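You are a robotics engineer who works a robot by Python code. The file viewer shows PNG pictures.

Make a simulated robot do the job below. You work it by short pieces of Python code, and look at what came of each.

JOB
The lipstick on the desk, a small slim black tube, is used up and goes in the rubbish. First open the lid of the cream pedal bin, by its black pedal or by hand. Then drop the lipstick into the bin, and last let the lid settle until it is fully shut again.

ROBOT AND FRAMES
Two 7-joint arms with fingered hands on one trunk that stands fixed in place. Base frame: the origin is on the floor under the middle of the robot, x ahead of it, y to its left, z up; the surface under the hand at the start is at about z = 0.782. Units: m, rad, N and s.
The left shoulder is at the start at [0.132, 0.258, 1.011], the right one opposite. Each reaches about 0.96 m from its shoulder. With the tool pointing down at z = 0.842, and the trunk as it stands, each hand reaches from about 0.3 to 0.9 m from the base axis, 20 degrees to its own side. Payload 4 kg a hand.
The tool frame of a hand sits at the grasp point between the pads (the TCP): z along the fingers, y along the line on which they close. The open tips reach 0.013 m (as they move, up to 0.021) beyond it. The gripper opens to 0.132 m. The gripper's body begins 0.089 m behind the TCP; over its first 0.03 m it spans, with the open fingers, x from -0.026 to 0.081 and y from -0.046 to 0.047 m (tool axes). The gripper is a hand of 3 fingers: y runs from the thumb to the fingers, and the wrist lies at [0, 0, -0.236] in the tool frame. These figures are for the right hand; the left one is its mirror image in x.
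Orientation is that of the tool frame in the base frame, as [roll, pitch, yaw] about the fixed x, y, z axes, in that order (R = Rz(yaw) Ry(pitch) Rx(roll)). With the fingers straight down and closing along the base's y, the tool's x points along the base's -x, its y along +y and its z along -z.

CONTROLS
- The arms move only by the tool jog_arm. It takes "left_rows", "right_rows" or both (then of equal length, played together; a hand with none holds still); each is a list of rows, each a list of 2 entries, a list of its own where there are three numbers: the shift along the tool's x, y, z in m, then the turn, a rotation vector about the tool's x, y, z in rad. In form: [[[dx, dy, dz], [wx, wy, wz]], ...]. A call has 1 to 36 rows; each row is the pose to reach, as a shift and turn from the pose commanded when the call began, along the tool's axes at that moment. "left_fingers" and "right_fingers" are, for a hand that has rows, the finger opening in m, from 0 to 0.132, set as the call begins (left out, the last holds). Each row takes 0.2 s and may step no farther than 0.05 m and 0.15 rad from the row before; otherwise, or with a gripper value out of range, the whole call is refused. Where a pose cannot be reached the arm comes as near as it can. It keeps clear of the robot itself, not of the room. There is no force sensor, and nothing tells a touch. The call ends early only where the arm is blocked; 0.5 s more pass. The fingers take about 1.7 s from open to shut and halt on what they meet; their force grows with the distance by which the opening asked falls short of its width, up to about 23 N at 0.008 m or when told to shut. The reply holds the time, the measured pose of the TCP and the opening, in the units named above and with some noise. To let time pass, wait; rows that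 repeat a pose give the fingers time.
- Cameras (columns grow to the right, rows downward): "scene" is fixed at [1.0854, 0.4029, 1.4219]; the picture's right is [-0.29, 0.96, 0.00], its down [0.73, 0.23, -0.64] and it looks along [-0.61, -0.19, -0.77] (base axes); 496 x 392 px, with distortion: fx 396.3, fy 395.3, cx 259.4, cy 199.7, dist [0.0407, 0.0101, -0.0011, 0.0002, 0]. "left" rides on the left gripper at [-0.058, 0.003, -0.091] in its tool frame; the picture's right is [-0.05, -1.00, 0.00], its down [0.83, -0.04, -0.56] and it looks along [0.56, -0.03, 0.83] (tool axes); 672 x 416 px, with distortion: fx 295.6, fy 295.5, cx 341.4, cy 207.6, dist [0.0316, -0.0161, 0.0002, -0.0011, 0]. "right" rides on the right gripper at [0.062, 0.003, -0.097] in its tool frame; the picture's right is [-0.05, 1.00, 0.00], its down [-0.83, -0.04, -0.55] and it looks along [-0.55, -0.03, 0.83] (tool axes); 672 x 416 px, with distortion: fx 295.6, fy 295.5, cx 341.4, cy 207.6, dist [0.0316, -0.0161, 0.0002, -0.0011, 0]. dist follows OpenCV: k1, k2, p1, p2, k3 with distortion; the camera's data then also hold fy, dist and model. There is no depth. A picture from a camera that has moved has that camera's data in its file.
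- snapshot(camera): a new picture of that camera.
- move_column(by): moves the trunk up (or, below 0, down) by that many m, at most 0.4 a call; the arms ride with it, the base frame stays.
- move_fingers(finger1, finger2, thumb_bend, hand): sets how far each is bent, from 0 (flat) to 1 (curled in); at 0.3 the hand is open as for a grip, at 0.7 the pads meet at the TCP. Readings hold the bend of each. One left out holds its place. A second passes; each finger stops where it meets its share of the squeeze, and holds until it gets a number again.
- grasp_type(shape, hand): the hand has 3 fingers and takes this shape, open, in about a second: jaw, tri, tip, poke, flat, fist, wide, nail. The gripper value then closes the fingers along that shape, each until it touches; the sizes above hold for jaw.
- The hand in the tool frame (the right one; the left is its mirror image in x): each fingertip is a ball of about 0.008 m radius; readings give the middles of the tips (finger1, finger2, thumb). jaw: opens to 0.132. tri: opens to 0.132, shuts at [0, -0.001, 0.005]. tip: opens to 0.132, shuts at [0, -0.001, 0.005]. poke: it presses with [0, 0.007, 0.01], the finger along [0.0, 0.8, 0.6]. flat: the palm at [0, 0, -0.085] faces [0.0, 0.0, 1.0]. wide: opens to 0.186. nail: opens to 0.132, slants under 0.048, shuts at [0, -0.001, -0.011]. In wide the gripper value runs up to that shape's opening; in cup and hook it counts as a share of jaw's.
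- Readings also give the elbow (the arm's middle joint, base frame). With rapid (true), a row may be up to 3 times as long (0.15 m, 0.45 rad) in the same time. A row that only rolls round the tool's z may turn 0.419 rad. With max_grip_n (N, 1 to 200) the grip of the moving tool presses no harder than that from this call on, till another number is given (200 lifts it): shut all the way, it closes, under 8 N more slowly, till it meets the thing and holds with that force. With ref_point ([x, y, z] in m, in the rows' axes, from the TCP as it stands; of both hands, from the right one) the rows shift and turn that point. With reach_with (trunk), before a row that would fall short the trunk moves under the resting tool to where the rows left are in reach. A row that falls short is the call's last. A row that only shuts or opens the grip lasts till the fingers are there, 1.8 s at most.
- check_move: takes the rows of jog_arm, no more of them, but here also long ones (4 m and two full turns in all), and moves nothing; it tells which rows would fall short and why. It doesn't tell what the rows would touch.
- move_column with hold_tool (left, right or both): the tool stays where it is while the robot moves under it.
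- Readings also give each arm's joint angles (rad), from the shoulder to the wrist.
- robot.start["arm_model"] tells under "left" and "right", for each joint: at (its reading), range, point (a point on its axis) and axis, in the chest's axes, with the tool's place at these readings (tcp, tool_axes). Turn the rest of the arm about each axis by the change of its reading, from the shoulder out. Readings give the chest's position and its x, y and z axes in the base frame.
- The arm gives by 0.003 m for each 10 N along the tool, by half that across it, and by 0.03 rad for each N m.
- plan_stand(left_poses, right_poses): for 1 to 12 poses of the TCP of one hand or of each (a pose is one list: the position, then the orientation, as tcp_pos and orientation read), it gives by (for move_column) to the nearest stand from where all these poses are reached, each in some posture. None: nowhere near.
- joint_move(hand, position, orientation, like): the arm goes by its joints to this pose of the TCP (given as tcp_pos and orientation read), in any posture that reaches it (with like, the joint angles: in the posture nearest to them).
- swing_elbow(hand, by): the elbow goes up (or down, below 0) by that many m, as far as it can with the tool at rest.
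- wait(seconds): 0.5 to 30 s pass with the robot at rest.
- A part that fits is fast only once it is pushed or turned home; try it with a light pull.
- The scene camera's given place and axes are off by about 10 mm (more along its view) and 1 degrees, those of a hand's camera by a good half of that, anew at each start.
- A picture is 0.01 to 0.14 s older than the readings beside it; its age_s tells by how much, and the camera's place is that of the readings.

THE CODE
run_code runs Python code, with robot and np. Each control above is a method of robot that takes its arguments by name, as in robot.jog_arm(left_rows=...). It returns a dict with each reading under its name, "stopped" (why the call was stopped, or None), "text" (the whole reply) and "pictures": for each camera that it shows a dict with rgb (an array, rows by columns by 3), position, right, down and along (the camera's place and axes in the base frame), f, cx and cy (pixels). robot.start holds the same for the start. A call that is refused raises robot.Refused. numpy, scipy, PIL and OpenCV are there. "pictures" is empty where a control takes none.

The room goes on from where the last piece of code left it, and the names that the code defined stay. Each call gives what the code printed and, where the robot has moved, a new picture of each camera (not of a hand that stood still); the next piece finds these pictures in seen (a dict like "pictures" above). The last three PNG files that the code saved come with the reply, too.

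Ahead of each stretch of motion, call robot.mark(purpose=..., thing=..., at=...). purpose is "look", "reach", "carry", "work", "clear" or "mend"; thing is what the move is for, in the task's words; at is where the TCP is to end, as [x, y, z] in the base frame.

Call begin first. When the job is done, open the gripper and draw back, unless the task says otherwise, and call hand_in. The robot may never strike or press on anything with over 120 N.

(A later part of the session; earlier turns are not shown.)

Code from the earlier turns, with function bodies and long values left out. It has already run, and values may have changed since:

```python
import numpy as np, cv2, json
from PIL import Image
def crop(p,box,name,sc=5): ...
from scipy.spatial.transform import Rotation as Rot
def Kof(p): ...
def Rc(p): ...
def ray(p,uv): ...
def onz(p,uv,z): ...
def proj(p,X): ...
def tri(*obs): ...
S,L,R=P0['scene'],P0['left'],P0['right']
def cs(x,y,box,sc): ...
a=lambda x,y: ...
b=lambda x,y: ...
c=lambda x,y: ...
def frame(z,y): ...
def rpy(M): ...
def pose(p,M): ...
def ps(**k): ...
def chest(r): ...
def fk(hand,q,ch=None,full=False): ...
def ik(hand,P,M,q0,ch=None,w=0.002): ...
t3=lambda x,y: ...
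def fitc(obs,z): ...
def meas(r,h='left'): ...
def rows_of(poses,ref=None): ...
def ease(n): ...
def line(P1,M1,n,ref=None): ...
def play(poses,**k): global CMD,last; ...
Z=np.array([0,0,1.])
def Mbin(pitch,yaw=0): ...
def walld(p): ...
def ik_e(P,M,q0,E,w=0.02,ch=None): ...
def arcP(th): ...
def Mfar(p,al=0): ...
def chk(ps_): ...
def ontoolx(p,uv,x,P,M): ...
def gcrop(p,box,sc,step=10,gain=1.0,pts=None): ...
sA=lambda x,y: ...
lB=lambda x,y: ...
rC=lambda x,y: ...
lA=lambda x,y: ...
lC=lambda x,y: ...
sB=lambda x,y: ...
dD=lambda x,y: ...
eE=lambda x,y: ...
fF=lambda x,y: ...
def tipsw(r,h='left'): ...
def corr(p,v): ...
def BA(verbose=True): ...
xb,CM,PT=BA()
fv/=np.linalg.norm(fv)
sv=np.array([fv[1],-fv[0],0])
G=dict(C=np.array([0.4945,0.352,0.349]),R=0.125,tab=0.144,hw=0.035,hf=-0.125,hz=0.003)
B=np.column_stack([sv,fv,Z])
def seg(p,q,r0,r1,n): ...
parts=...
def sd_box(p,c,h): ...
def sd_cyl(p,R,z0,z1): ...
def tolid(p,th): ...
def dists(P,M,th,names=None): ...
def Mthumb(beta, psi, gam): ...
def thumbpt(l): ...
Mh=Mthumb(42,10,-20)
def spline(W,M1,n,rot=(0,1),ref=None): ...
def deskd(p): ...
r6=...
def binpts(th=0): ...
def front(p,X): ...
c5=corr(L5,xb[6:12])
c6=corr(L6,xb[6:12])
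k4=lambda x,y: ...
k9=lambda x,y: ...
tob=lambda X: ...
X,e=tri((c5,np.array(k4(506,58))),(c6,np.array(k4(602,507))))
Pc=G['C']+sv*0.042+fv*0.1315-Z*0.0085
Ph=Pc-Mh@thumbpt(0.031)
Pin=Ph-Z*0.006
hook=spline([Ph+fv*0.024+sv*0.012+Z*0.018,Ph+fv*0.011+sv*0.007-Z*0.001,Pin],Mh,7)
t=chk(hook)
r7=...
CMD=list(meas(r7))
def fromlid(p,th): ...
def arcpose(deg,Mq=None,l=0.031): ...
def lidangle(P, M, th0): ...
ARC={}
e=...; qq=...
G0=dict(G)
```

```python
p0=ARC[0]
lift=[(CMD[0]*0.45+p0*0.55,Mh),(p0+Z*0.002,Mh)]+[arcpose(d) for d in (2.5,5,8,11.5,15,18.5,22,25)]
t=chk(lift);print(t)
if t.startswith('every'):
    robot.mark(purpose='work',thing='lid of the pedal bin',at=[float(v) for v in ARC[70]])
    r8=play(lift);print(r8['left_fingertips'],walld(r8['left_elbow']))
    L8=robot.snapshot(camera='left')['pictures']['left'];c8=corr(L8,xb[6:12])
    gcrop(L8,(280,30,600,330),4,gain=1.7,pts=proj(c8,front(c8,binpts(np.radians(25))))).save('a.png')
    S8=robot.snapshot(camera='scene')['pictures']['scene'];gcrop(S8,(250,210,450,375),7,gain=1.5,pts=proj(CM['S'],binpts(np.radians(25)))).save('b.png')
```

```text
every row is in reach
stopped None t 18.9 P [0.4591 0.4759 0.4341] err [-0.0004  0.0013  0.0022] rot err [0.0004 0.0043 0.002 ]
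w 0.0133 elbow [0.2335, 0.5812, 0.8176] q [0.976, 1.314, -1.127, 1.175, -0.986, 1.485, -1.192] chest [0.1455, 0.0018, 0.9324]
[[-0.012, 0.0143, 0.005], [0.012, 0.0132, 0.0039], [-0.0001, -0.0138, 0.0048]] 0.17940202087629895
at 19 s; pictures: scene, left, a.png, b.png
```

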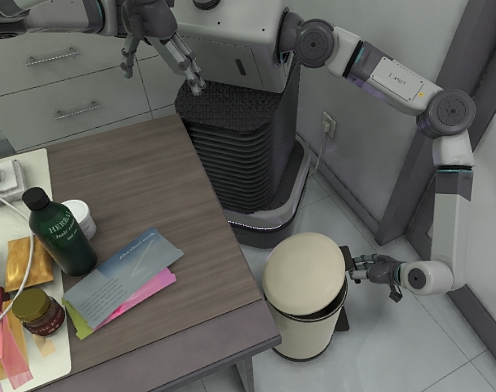

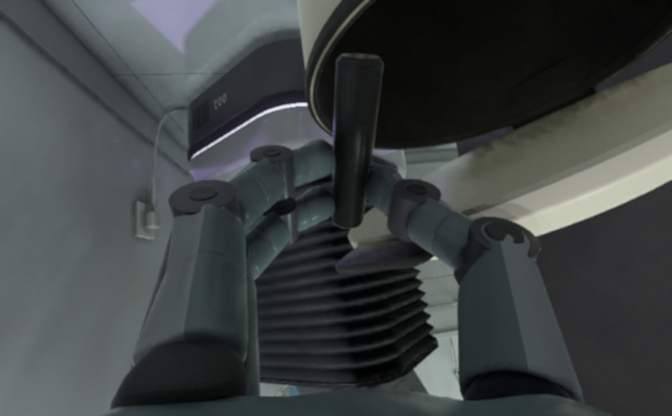

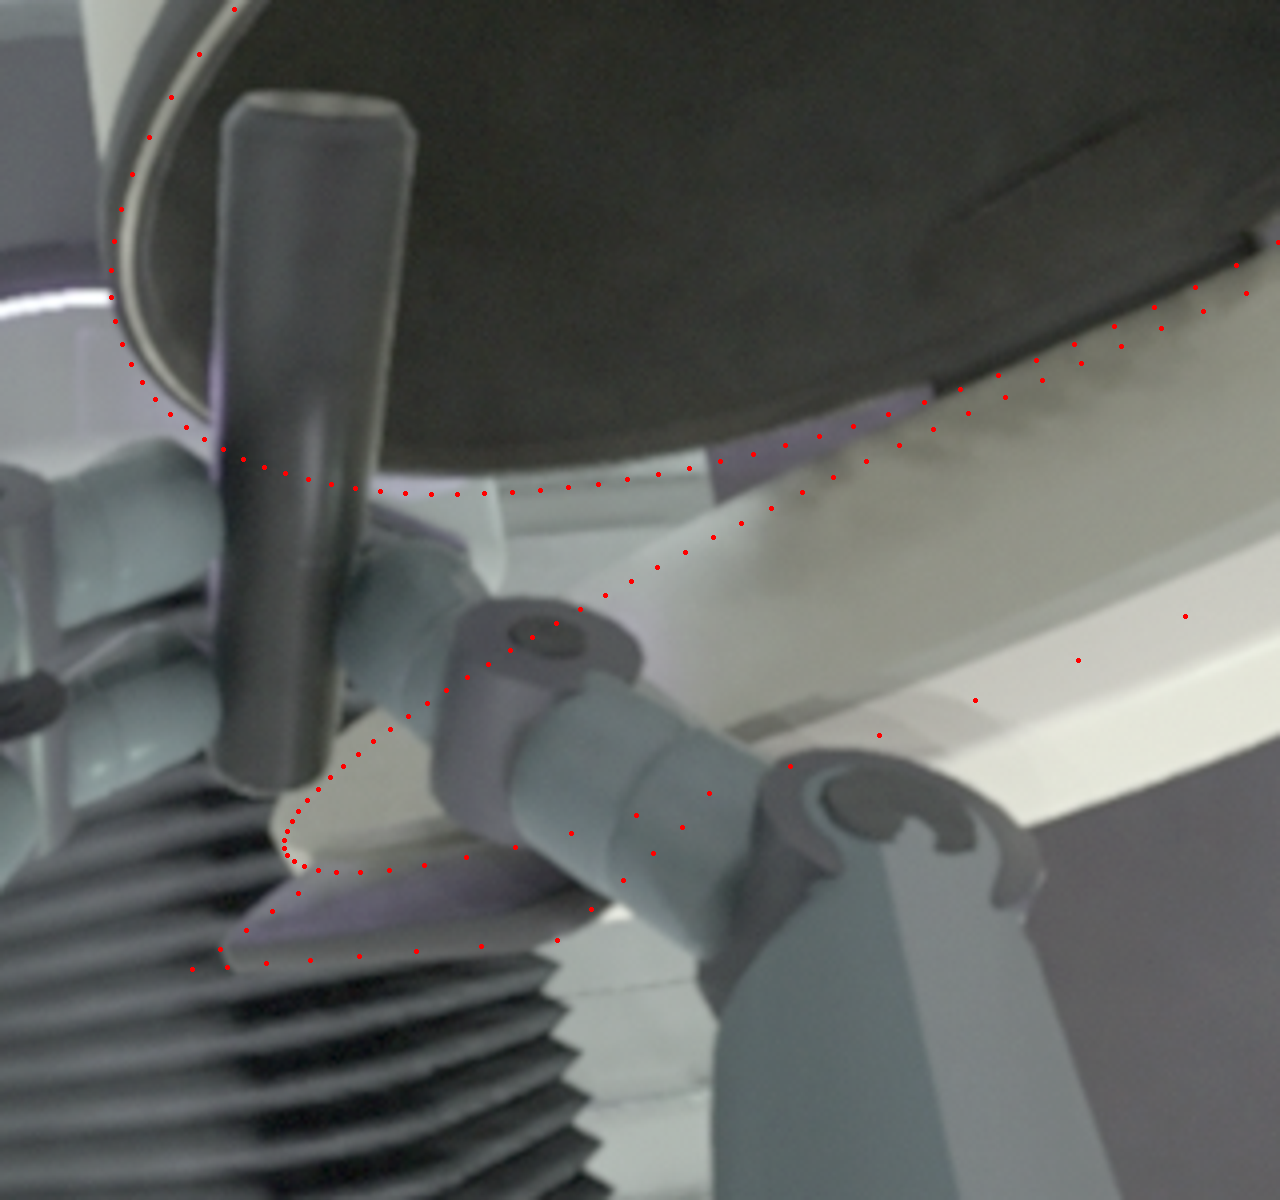

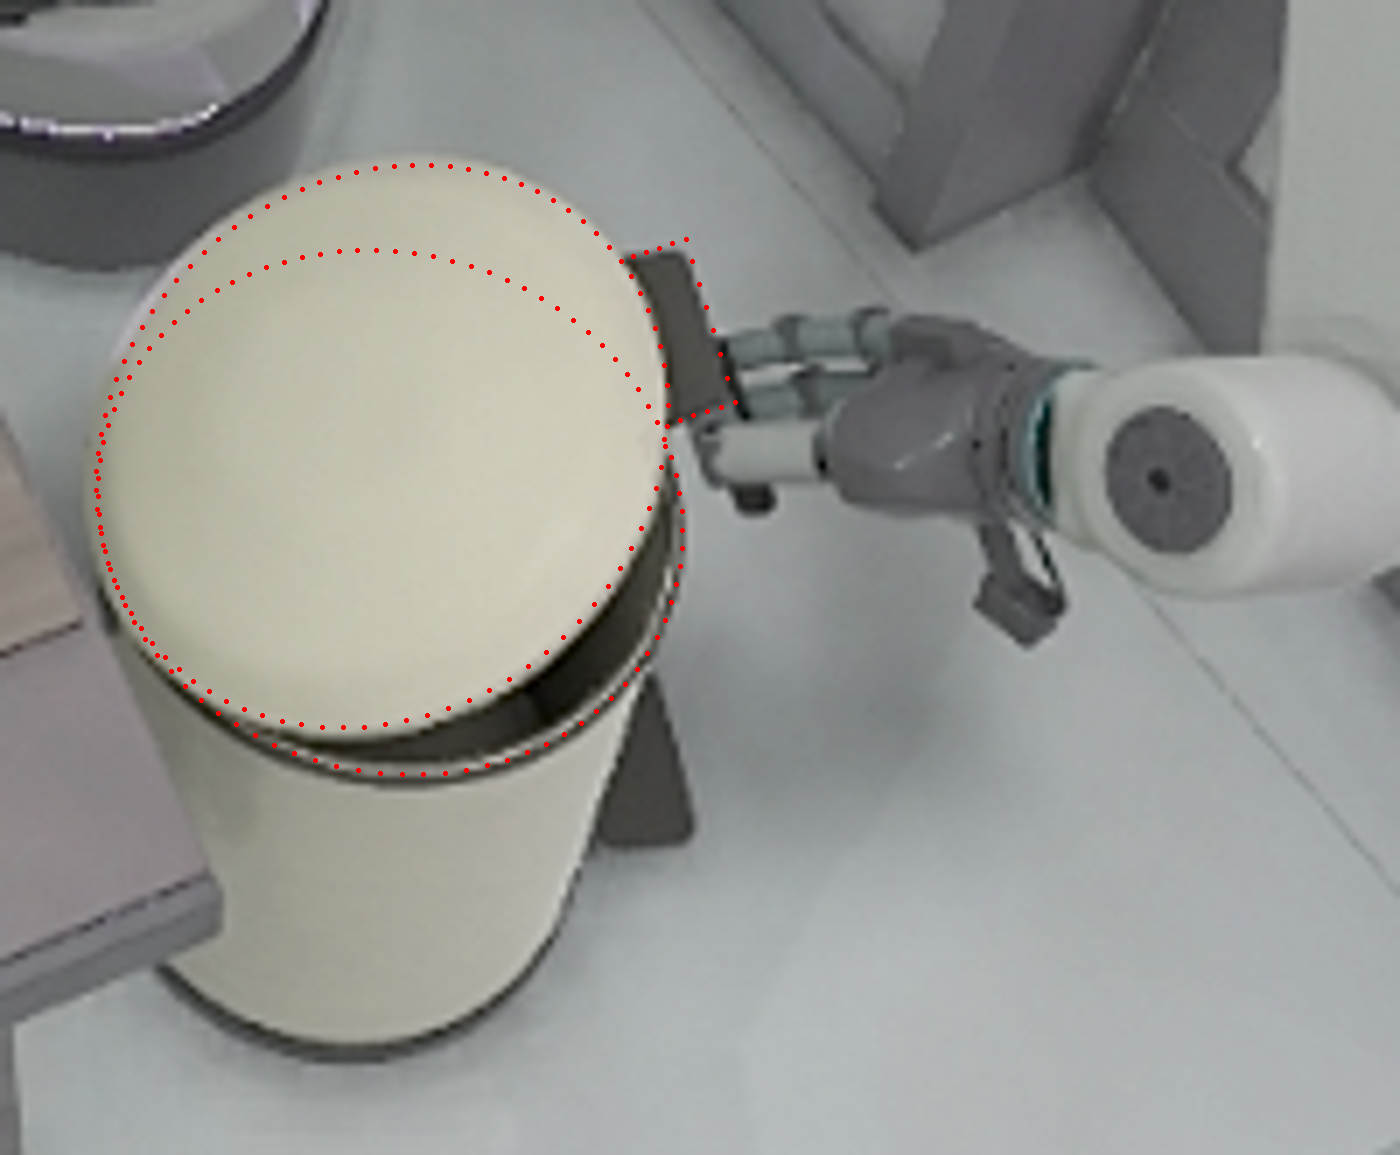

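```python
up=[arcpose(25+43*e) for e in ease(10)]
t=chk(up);print(t)
if t.startswith('every'):
    r9=play(up);print(r9['left_fingertips'],walld(r9['left_elbow']))
    P,M=meas(r9);print('lipstick ends',tob(P+M@[0.0215,0,0.0075]),tob(P+M@[-0.051,0,0.0075]))
    L9=robot.snapshot(camera='left')['pictures']['left'];c9=corr(L9,xb[6:12])
    gcrop(L9,(200,0,672,330),3,gain=1.7,pts=proj(c9,front(c9,binpts(np.radians(68))))).save('a.png')
    S9=robot.snapshot(camera='scene')['pictures']['scene'];gcrop(S9,(230,190,430,375),7,gain=1.8,pts=proj(CM['S'],binpts(np.radians(68)))).save('b.png')
```

```text
every row is in reach
stopped None t 21.2 P [0.4956 0.3559 0.5641] err [-0.0013 -0.0001  0.0021] rot err [0.0015 0.0052 0.0006]
w 0.0133 elbow [0.2316, 0.5906, 0.8529] q [1.087, 1.405, -1.002, 1.616, -1.002, 1.491, -0.749] chest [0.1456, 0.0014, 0.9324]
[[-0.012, 0.0143, 0.005], [0.012, 0.0132, 0.0039], [-0.0001, -0.0138, 0.0048]] 0.17676596922484827
lipstick ends [-0.0163 -0.005   0.2239] [0.0327 0.0117 0.1732]
at 21 s; pictures: scene, left, a.png, b.png
```

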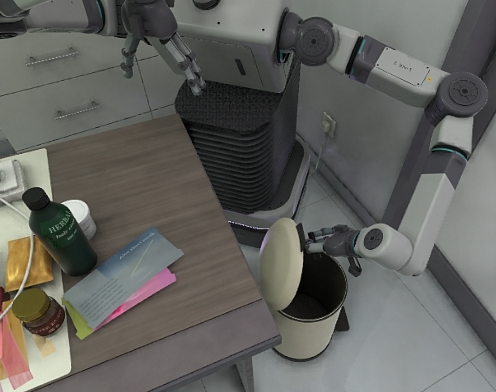

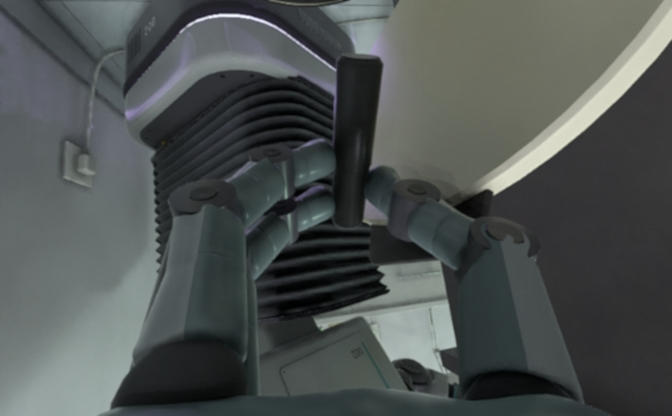

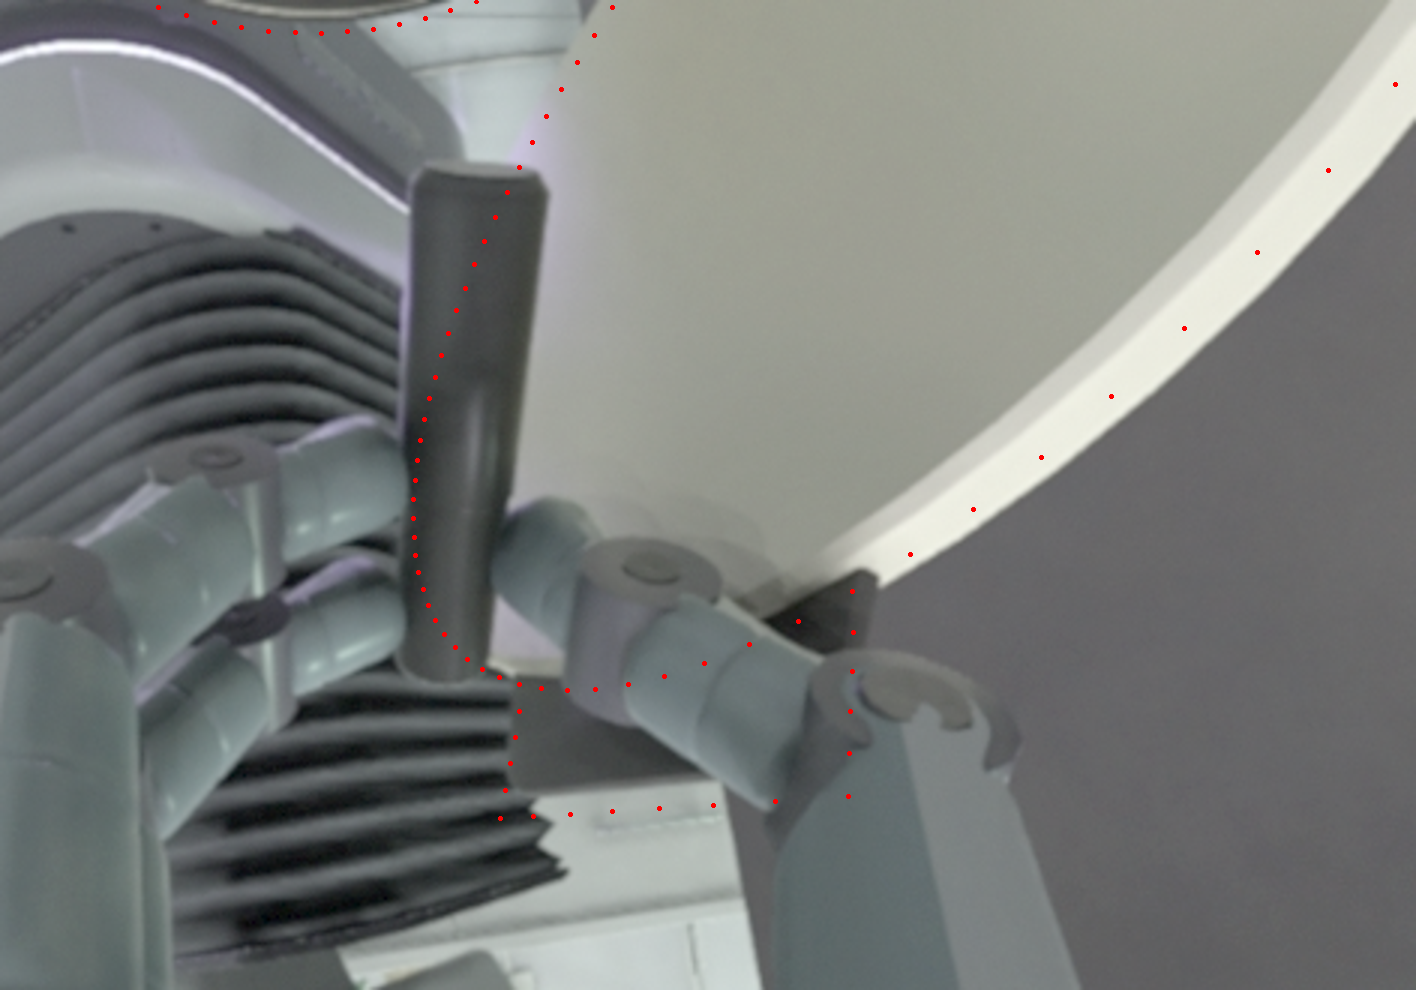

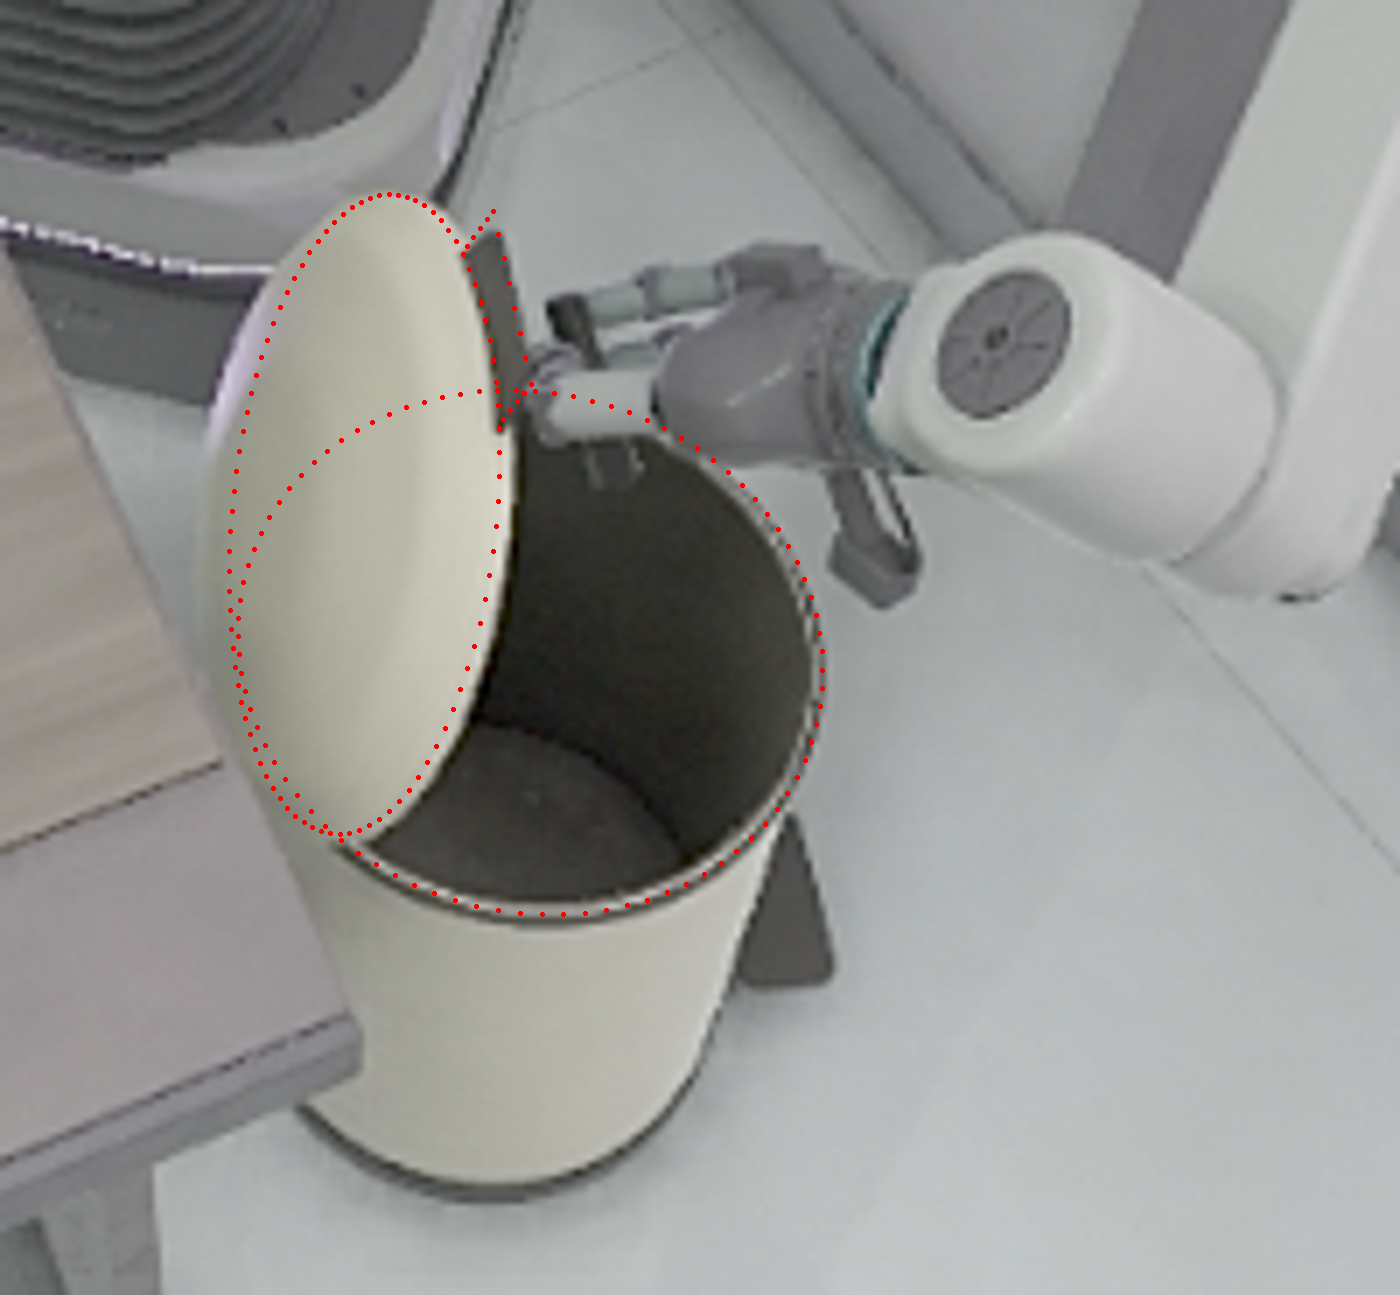

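```python
def avg(cam,n=5):
    ps_=[robot.snapshot(camera=cam)['pictures'][cam] for _ in range(n)];p=dict(ps_[0]);p['rgb']=np.mean([q['rgb'].astype(float) for q in ps_],0);return p
S9a=avg('scene')
robot.mark(purpose='carry',thing='lipstick',at=[float(v) for v in CMD[0]])
r10=play([(CMD[0],CMD[1])],left_fingers=0.04);print(r10['left_fingertips'])
S10=avg('scene')
im=Image.new('RGB',(1600,1100));im.paste(gcrop(S9a,(270,220,350,330),10,gain=2.2),(0,0));im.paste(gcrop(S10,(270,220,350,330),10,gain=2.2),(800,0));im.save('a.png')
```

```text
stopped None t 22.9 P [0.4957 0.3563 0.5641] err [-0.0012  0.0003  0.0021] rot err [0.0009 0.0048 0.0003]
w 0.0458 elbow [0.2341, 0.5885, 0.8537] q [1.087, 1.405, -1.002, 1.614, -1.0, 1.489, -0.75] chest [0.1455, 0.0014, 0.9324]
[[-0.0116, 0.0275, 0.0052], [0.0119, 0.0275, 0.0052], [0.0006, -0.0337, 0.0038]]
at 23 s; pictures: scene, left, a.png
```

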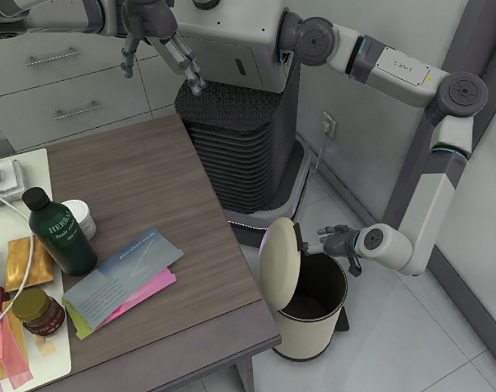

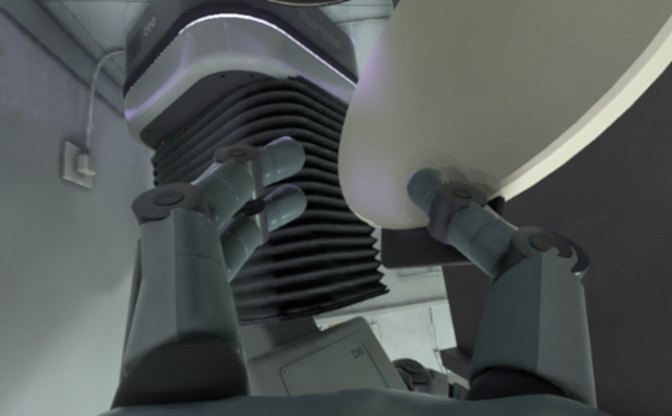

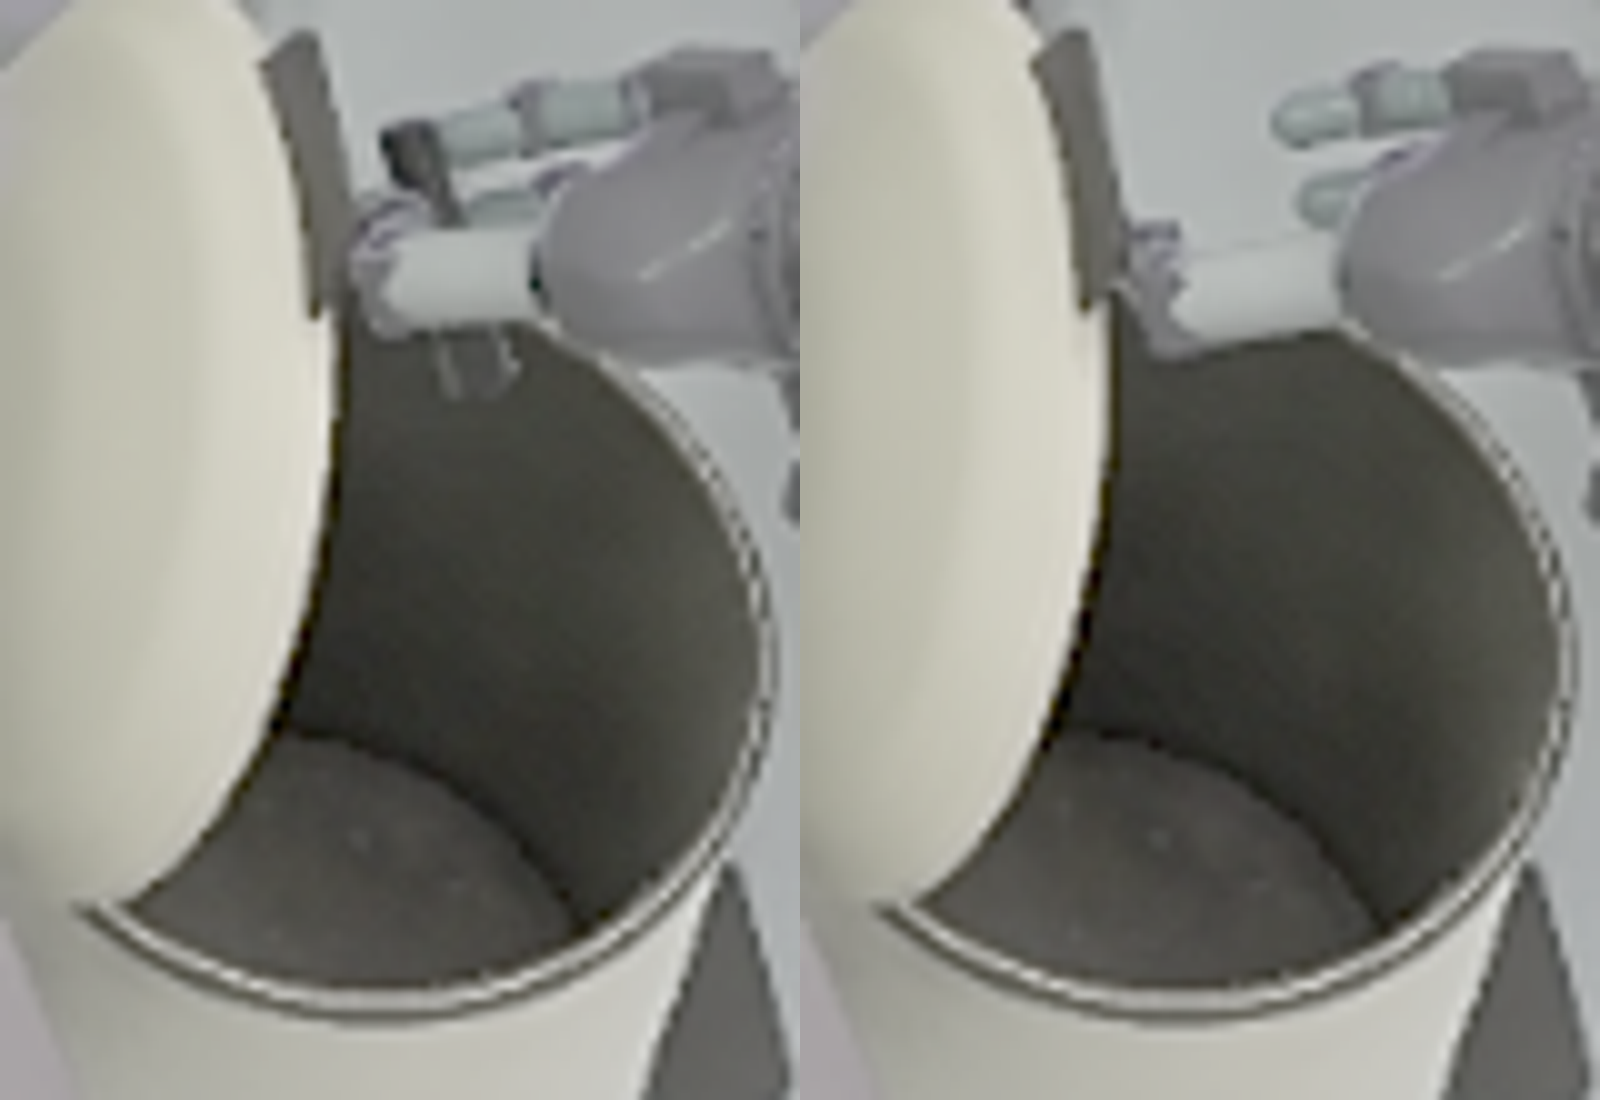

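```python
dif=np.abs(S10['rgb']/S10['rgb'].mean()-S9a['rgb']/S9a['rgb'].mean()).mean(2)*S10['rgb'].mean()
Image.fromarray(np.clip(dif*8,0,255).astype(np.uint8)).resize((992,784)).save('a.png')
R10=robot.snapshot(camera='right')['pictures']['right'];gcrop(R10,(340,0,672,200),4,gain=1.3).save('b.png')
c10=corr(seen['left'],xb[6:12]);PM=meas(r10)
for n,uv,x in [('th dip',(461,193),-0.0095),('th pip',(551,243),-0.0108)]: print(n,ontoolx(c10,uv,x,*PM))
TH=dict(tip=(0,-0.0337,0.0038),dip=(0,-0.0405,-0.0175),pip=(0,-0.056,-0.046),base=(0,-0.036,-0.095))
parts['thumb']=np.array(seg(TH['tip'],TH['dip'],.008,.009,9)+seg(TH['dip'],TH['pip'],.009,.0105,12)+seg(TH['pip'],TH['base'],.0115,.013,12))
parts['fing']=np.array(sum([seg((x,.0275,.005),(x,.042,-.014),.008,.009,6)+seg((x,.042,-.014),(x,.051,-.045),.009,.011,8)+seg((x,.051,-.045),(x,.036,-.095),.011,.012,8) for x in(-.012,.012)],[]))
parts.pop('lip',None)
dt=np.array(TH['tip'])-np.array(TH['pip']);dt/=np.linalg.norm(dt)
Md=Mthumb(42,10,-20);rv=Rot.from_matrix(Mh.T@Md).as_rotvec();print('turn',rv)
def Mdown(dg): return Mh@Rot.from_rotvec(rv*np.clip((69-dg)/55,0,1)).as_matrix()
print('now',tob(CMD[0]),tob(PM[0]),dists(*PM,np.radians(70)))
qq=np.array(r10['left_joint angles'])
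for dg in (70,65,55,45,35,25,15,10,6,3,0):
    p,m=arcpose(dg,Mdown(dg));qq,e=ik('left',p,m,qq);el=fk('left',qq,full=True)[2][3]
    print(dg,tob(p).round(3),{k:np.round(np.array(v)*1000).astype(int).tolist() for k,v in dists(p,m,np.radians(dg)).items()},qq.round(2),'%.2f'%walld(el))
```

```text
th dip [-0.0095 -0.0404 -0.0175]
th pip [-0.0108 -0.0563 -0.0469]
turn [-0.167 -0.     0.   ]
now [0.0038 0.0028 0.212 ] [0.0028 0.0035 0.2141] {'thumb': (np.float64(0.20869237240839966), np.float64(0.0013728176971241155), np.float64(0.004911166481110124)), 'fing': (np.float64(0.18993646770009187), np.float64(0.055333683487796194), np.float64(0.05544218542822051)), 'body': (np.float64(0.21832071355324542), np.float64(0.0575924166307462), np.float64(0.07525641973929481))}
70 [-0.005  0.005  0.211] {'thumb': [206, 0, 6], 'fing': [187, 58, 58], 'body': [216, 53, 72]} [ 1.07  1.4  -1.01  1.61 -1.    1.47 -0.76] 0.18
65 [-0.005  0.026  0.202] {'thumb': [196, 0, 7], 'fing': [178, 59, 60], 'body': [207, 52, 71]} [ 1.06  1.42 -1.02  1.58 -1.    1.48 -0.82] 0.17
55 [-0.002  0.064  0.178] {'thumb': [172, 0, 8], 'fing': [155, 59, 62], 'body': [187, 50, 71]} [ 1.03  1.43 -1.04  1.5  -1.01  1.51 -0.92] 0.17
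45 [0.002 0.097 0.15 ] {'thumb': [143, 0, 7], 'fing': [127, 56, 62], 'body': [166, 50, 70]} [ 1.01  1.4  -1.06  1.39 -1.05  1.54 -1.01] 0.17
35 [0.005 0.123 0.117] {'thumb': [109, 0, 7], 'fing': [98, 52, 61], 'body': [145, 51, 67]} [ 1.01  1.34 -1.09  1.27 -1.09  1.56 -1.09] 0.18
25 [0.009 0.144 0.081] {'thumb': [72, 0, 6], 'fing': [75, 47, 60], 'body': [127, 54, 63]} [ 1.01  1.27 -1.11  1.13 -1.14  1.58 -1.17] 0.19
15 [0.01 0.16 0.04] {'thumb': [31, 0, 7], 'fing': [62, 46, 62], 'body': [107, 55, 58]} [ 1.02  1.17 -1.14  0.97 -1.19  1.58 -1.25] 0.21
10 [0.01  0.165 0.018] {'thumb': [12, 0, 8], 'fing': [60, 46, 63], 'body': [91, 56, 56]} [ 1.02  1.12 -1.16  0.88 -1.2   1.57 -1.3 ] 0.22
6 [0.01  0.167 0.   ] {'thumb': [6, 0, 8], 'fing': [59, 45, 63], 'body': [79, 56, 54]} [ 1.02  1.07 -1.17  0.8  -1.21  1.57 -1.34] 0.23
3 [ 0.01   0.168 -0.013] {'thumb': [6, 0, 8], 'fing': [59, 45, 63], 'body': [71, 57, 52]} [ 1.03  1.03 -1.17  0.73 -1.22  1.57 -1.37] 0.23
0 [ 0.01   0.168 -0.027] {'thumb': [6, 0, 7], 'fing': [59, 44, 63], 'body': [64, 57, 51]} [ 1.03  0.99 -1.18  0.67 -1.23  1.56 -1.4 ] 0.24
at 23 s; pictures: a.png, b.png
```

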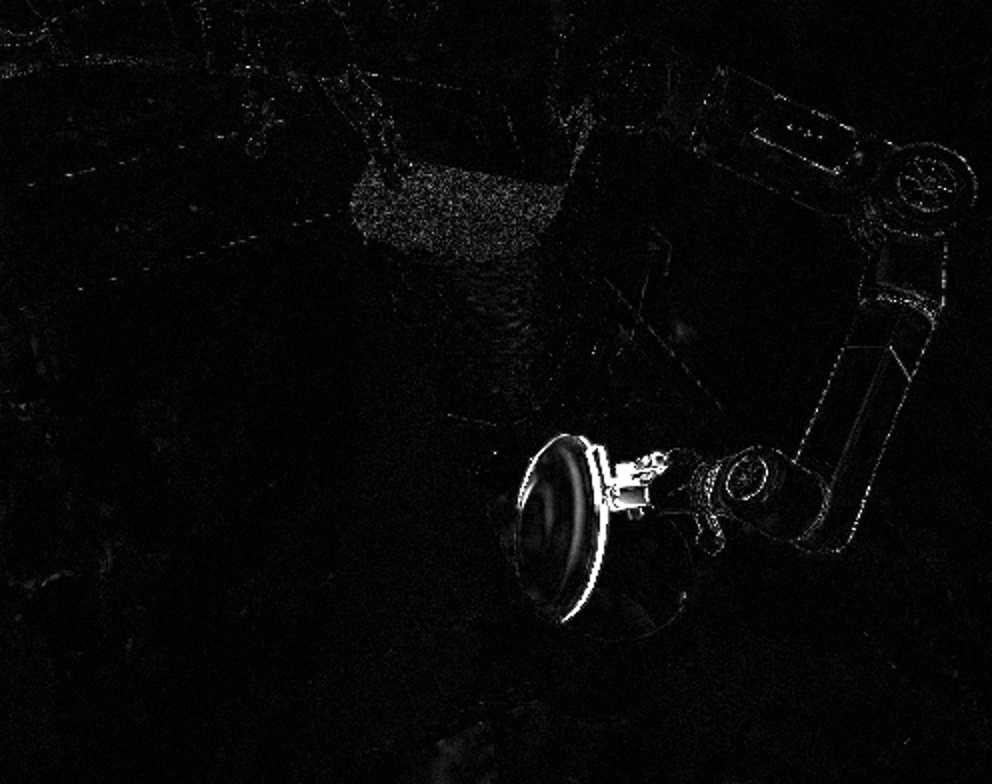

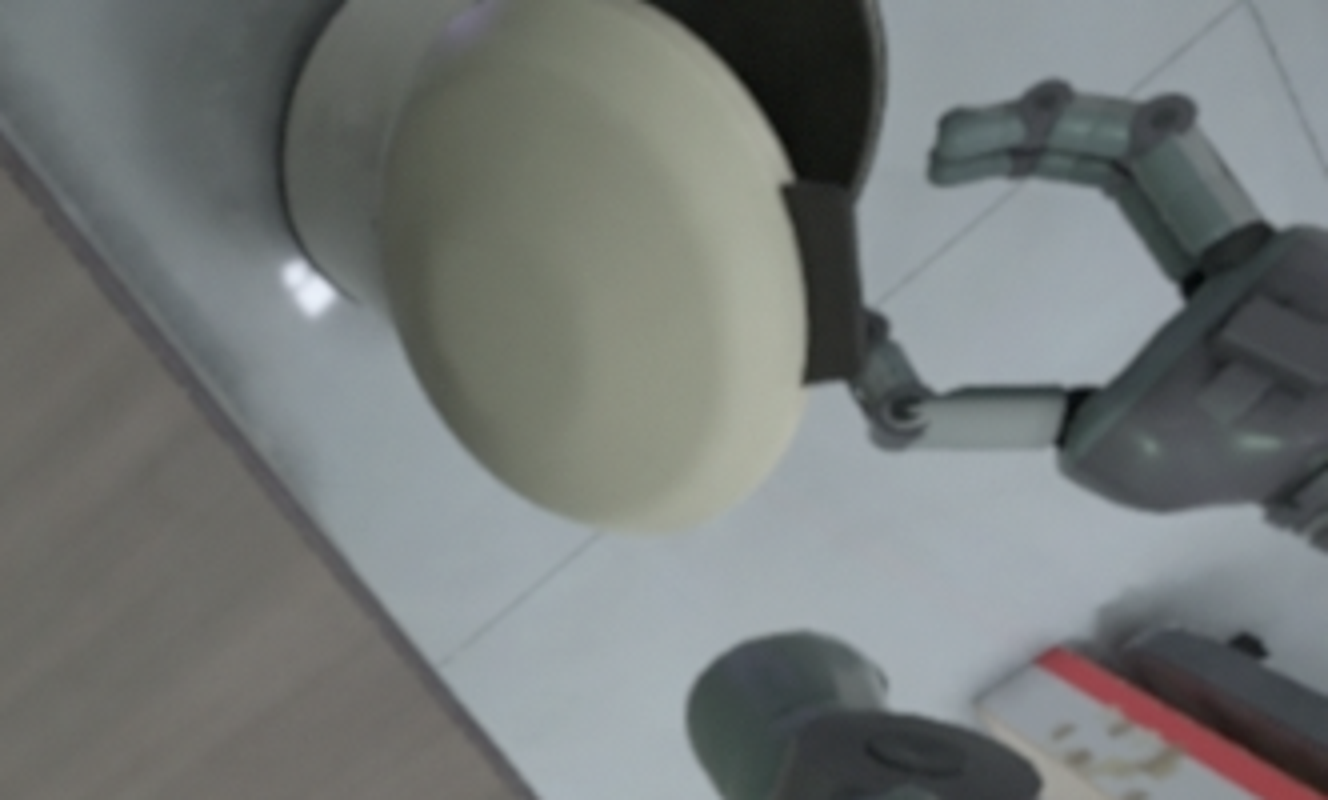

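```python
x=np.arange(1,17)/16;e_=0.7*(3*x**2-2*x**3)+0.3*x
down=[]
for i,e in enumerate(e_):
    dg=70*(1-e);p,m=arcpose(dg,Mdown(dg))
    p=p+(CMD[0]-arcpose(70,Mh)[0])*max(0,1-(i+1)/4)
    down.append((p,m))
down.append((down[-1][0]-Z*0.005+fv*0.001,Md))
print(max(np.linalg.norm(down[i+1][0]-down[i][0]) for i in range(len(down)-1)))
t=chk(down);print(t)
if t.startswith('every'):
    robot.mark(purpose='work',thing='lid of the pedal bin',at=[float(v) for v in down[-1][0]])
    r11=play(down);print(r11['left_fingertips'],walld(r11['left_elbow']),dists(*meas(r11),0))
    L11=robot.snapshot(camera='left')['pictures']['left'];c11=corr(L11,xb[6:12])
    gcrop(L11,(280,30,672,380),3,gain=1.7,pts=proj(c11,front(c11,binpts()))).save('a.png')
```

```text
0.02484991245345749
every row is in reach
stopped None t 26.8 P [0.4369 0.5117 0.3218] err [-0.0007  0.0008  0.0034] rot err [-0.0035  0.0022  0.0022]
w 0.0398 elbow [0.2805, 0.5263, 0.7352] q [0.998, 0.998, -1.127, 0.691, -1.25, 1.569, -1.391] chest [0.1455, 0.0015, 0.9324]
[[-0.0116, 0.0275, 0.0052], [0.0119, 0.0275, 0.0052], [0.0, -0.0287, 0.004]] 0.2371254354914293 {'thumb': (np.float64(0.007831445018998302), np.float64(0.0010865145666681328), np.float64(0.008950535935673253)), 'fing': (np.float64(0.06088756772341986), np.float64(0.04661935548327174), np.float64(0.06511892390878554)), 'body': (np.float64(0.06442332565017109), np.float64(0.05584930633054927), np.float64(0.05128372572799207))}
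at 27 s; pictures: scene, left, a.png
```

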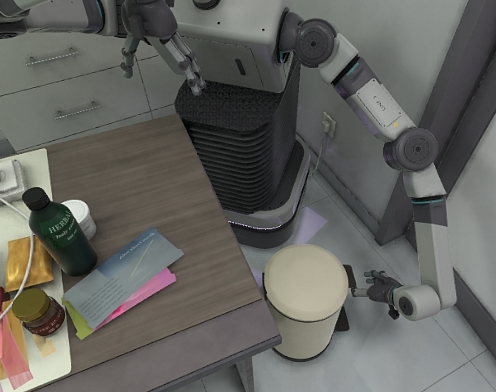

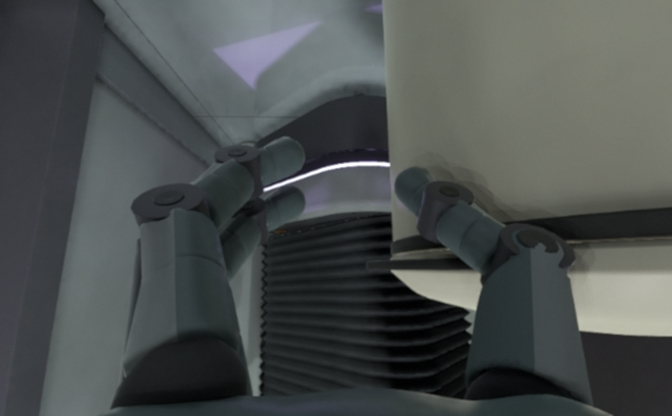

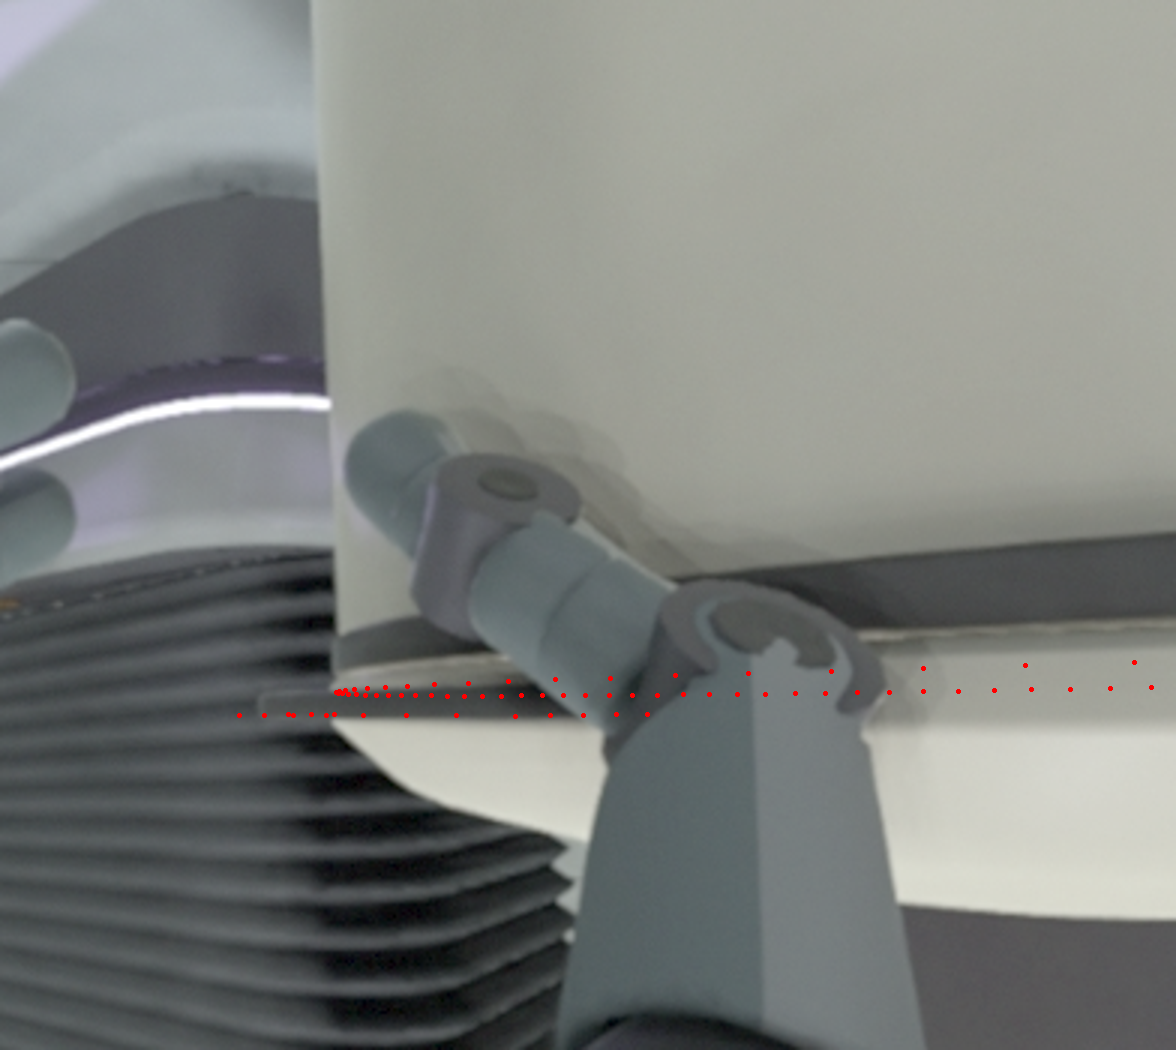

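```python
p0=CMD[0]
out1=[(p0+fv*0.008+sv*0.003-Z*0.002,Md),(p0+fv*0.022+sv*0.007-Z*0.001,Md),(p0+fv*0.038+sv*0.010+Z*0.008,Md)]
pe=p0+fv*0.085+sv*0.02+Z*0.15
for p,m in out1: print(dists(p+Z*0.003,m,0)['thumb'])
t=chk(out1+[(pe,Md)]);print(t)
qq,e=ik('left',pe,Md,np.array(r11['left_joint angles']));el=fk('left',qq,full=True)[2][3];print(qq,el,walld(el))
if t.startswith('every') and walld(el)>0.15:
    robot.mark(purpose='clear',thing='lid of the pedal bin',at=[float(v) for v in pe])
    r12=play(out1)
    r13=play(spline([p0+fv*0.068+sv*0.016+Z*0.06,pe],Md,7),left_fingers=0.132)
    print(walld(r13['left_elbow']))
    S13=avg('scene')
    im=Image.new('RGB',(1600,1120));im.paste(gcrop(S,(255,230,355,370),8,gain=1.2),(0,0));im.paste(gcrop(S13,(255,230,355,370),8,gain=1.2),(800,0));im.save('a.png')
    dif=np.abs(S13['rgb']/S13['rgb'][150:].mean()-S['rgb']/S['rgb'][150:].mean()).mean(2)*S13['rgb'].mean()
    Image.fromarray(np.clip(dif*5,0,255).astype(np.uint8)).resize((992,784)).save('b.png')
```

```text
(np.float64(0.01521879816366737), np.float64(0.00500995215538186), np.float64(0.016440544064747886))
(np.float64(0.029676402312537715), np.float64(0.012287860528432289), np.float64(0.030855025431322774))
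(np.float64(0.045952169854522835), np.float64(0.023887123226079755), np.float64(0.04674939978004215))
every row is in reach
[ 1.0374  1.3151 -1.0757  0.8963 -1.2025  1.7542 -1.397 ] [0.2419 0.5799 0.8229] 0.1879300237917564
stopped None t 27.9 P [0.4312 0.5509 0.3276] err [-0.0007  0.0011  0.0012] rot err [-0.0036  0.0034  0.0005]
w 0.0398 elbow [0.2877, 0.5257, 0.7368] q [1.028, 0.986, -1.134, 0.555, -1.262, 1.621, -1.497] chest [0.1455, 0.0016, 0.9324]
stopped None t 29.7 P [0.4221 0.5949 0.4712] err [-0.0006 -0.0021  0.0028] rot err [-0.0005  0.0021 -0.0009]
w 0.1322 elbow [0.2356, 0.5856, 0.8317] q [1.011, 1.351, -1.059, 0.951, -1.183, 1.74, -1.381] chest [0.1454, 0.0018, 0.9324]
0.18108709911531523
at 30 s; pictures: scene, left, a.png, b.png
```

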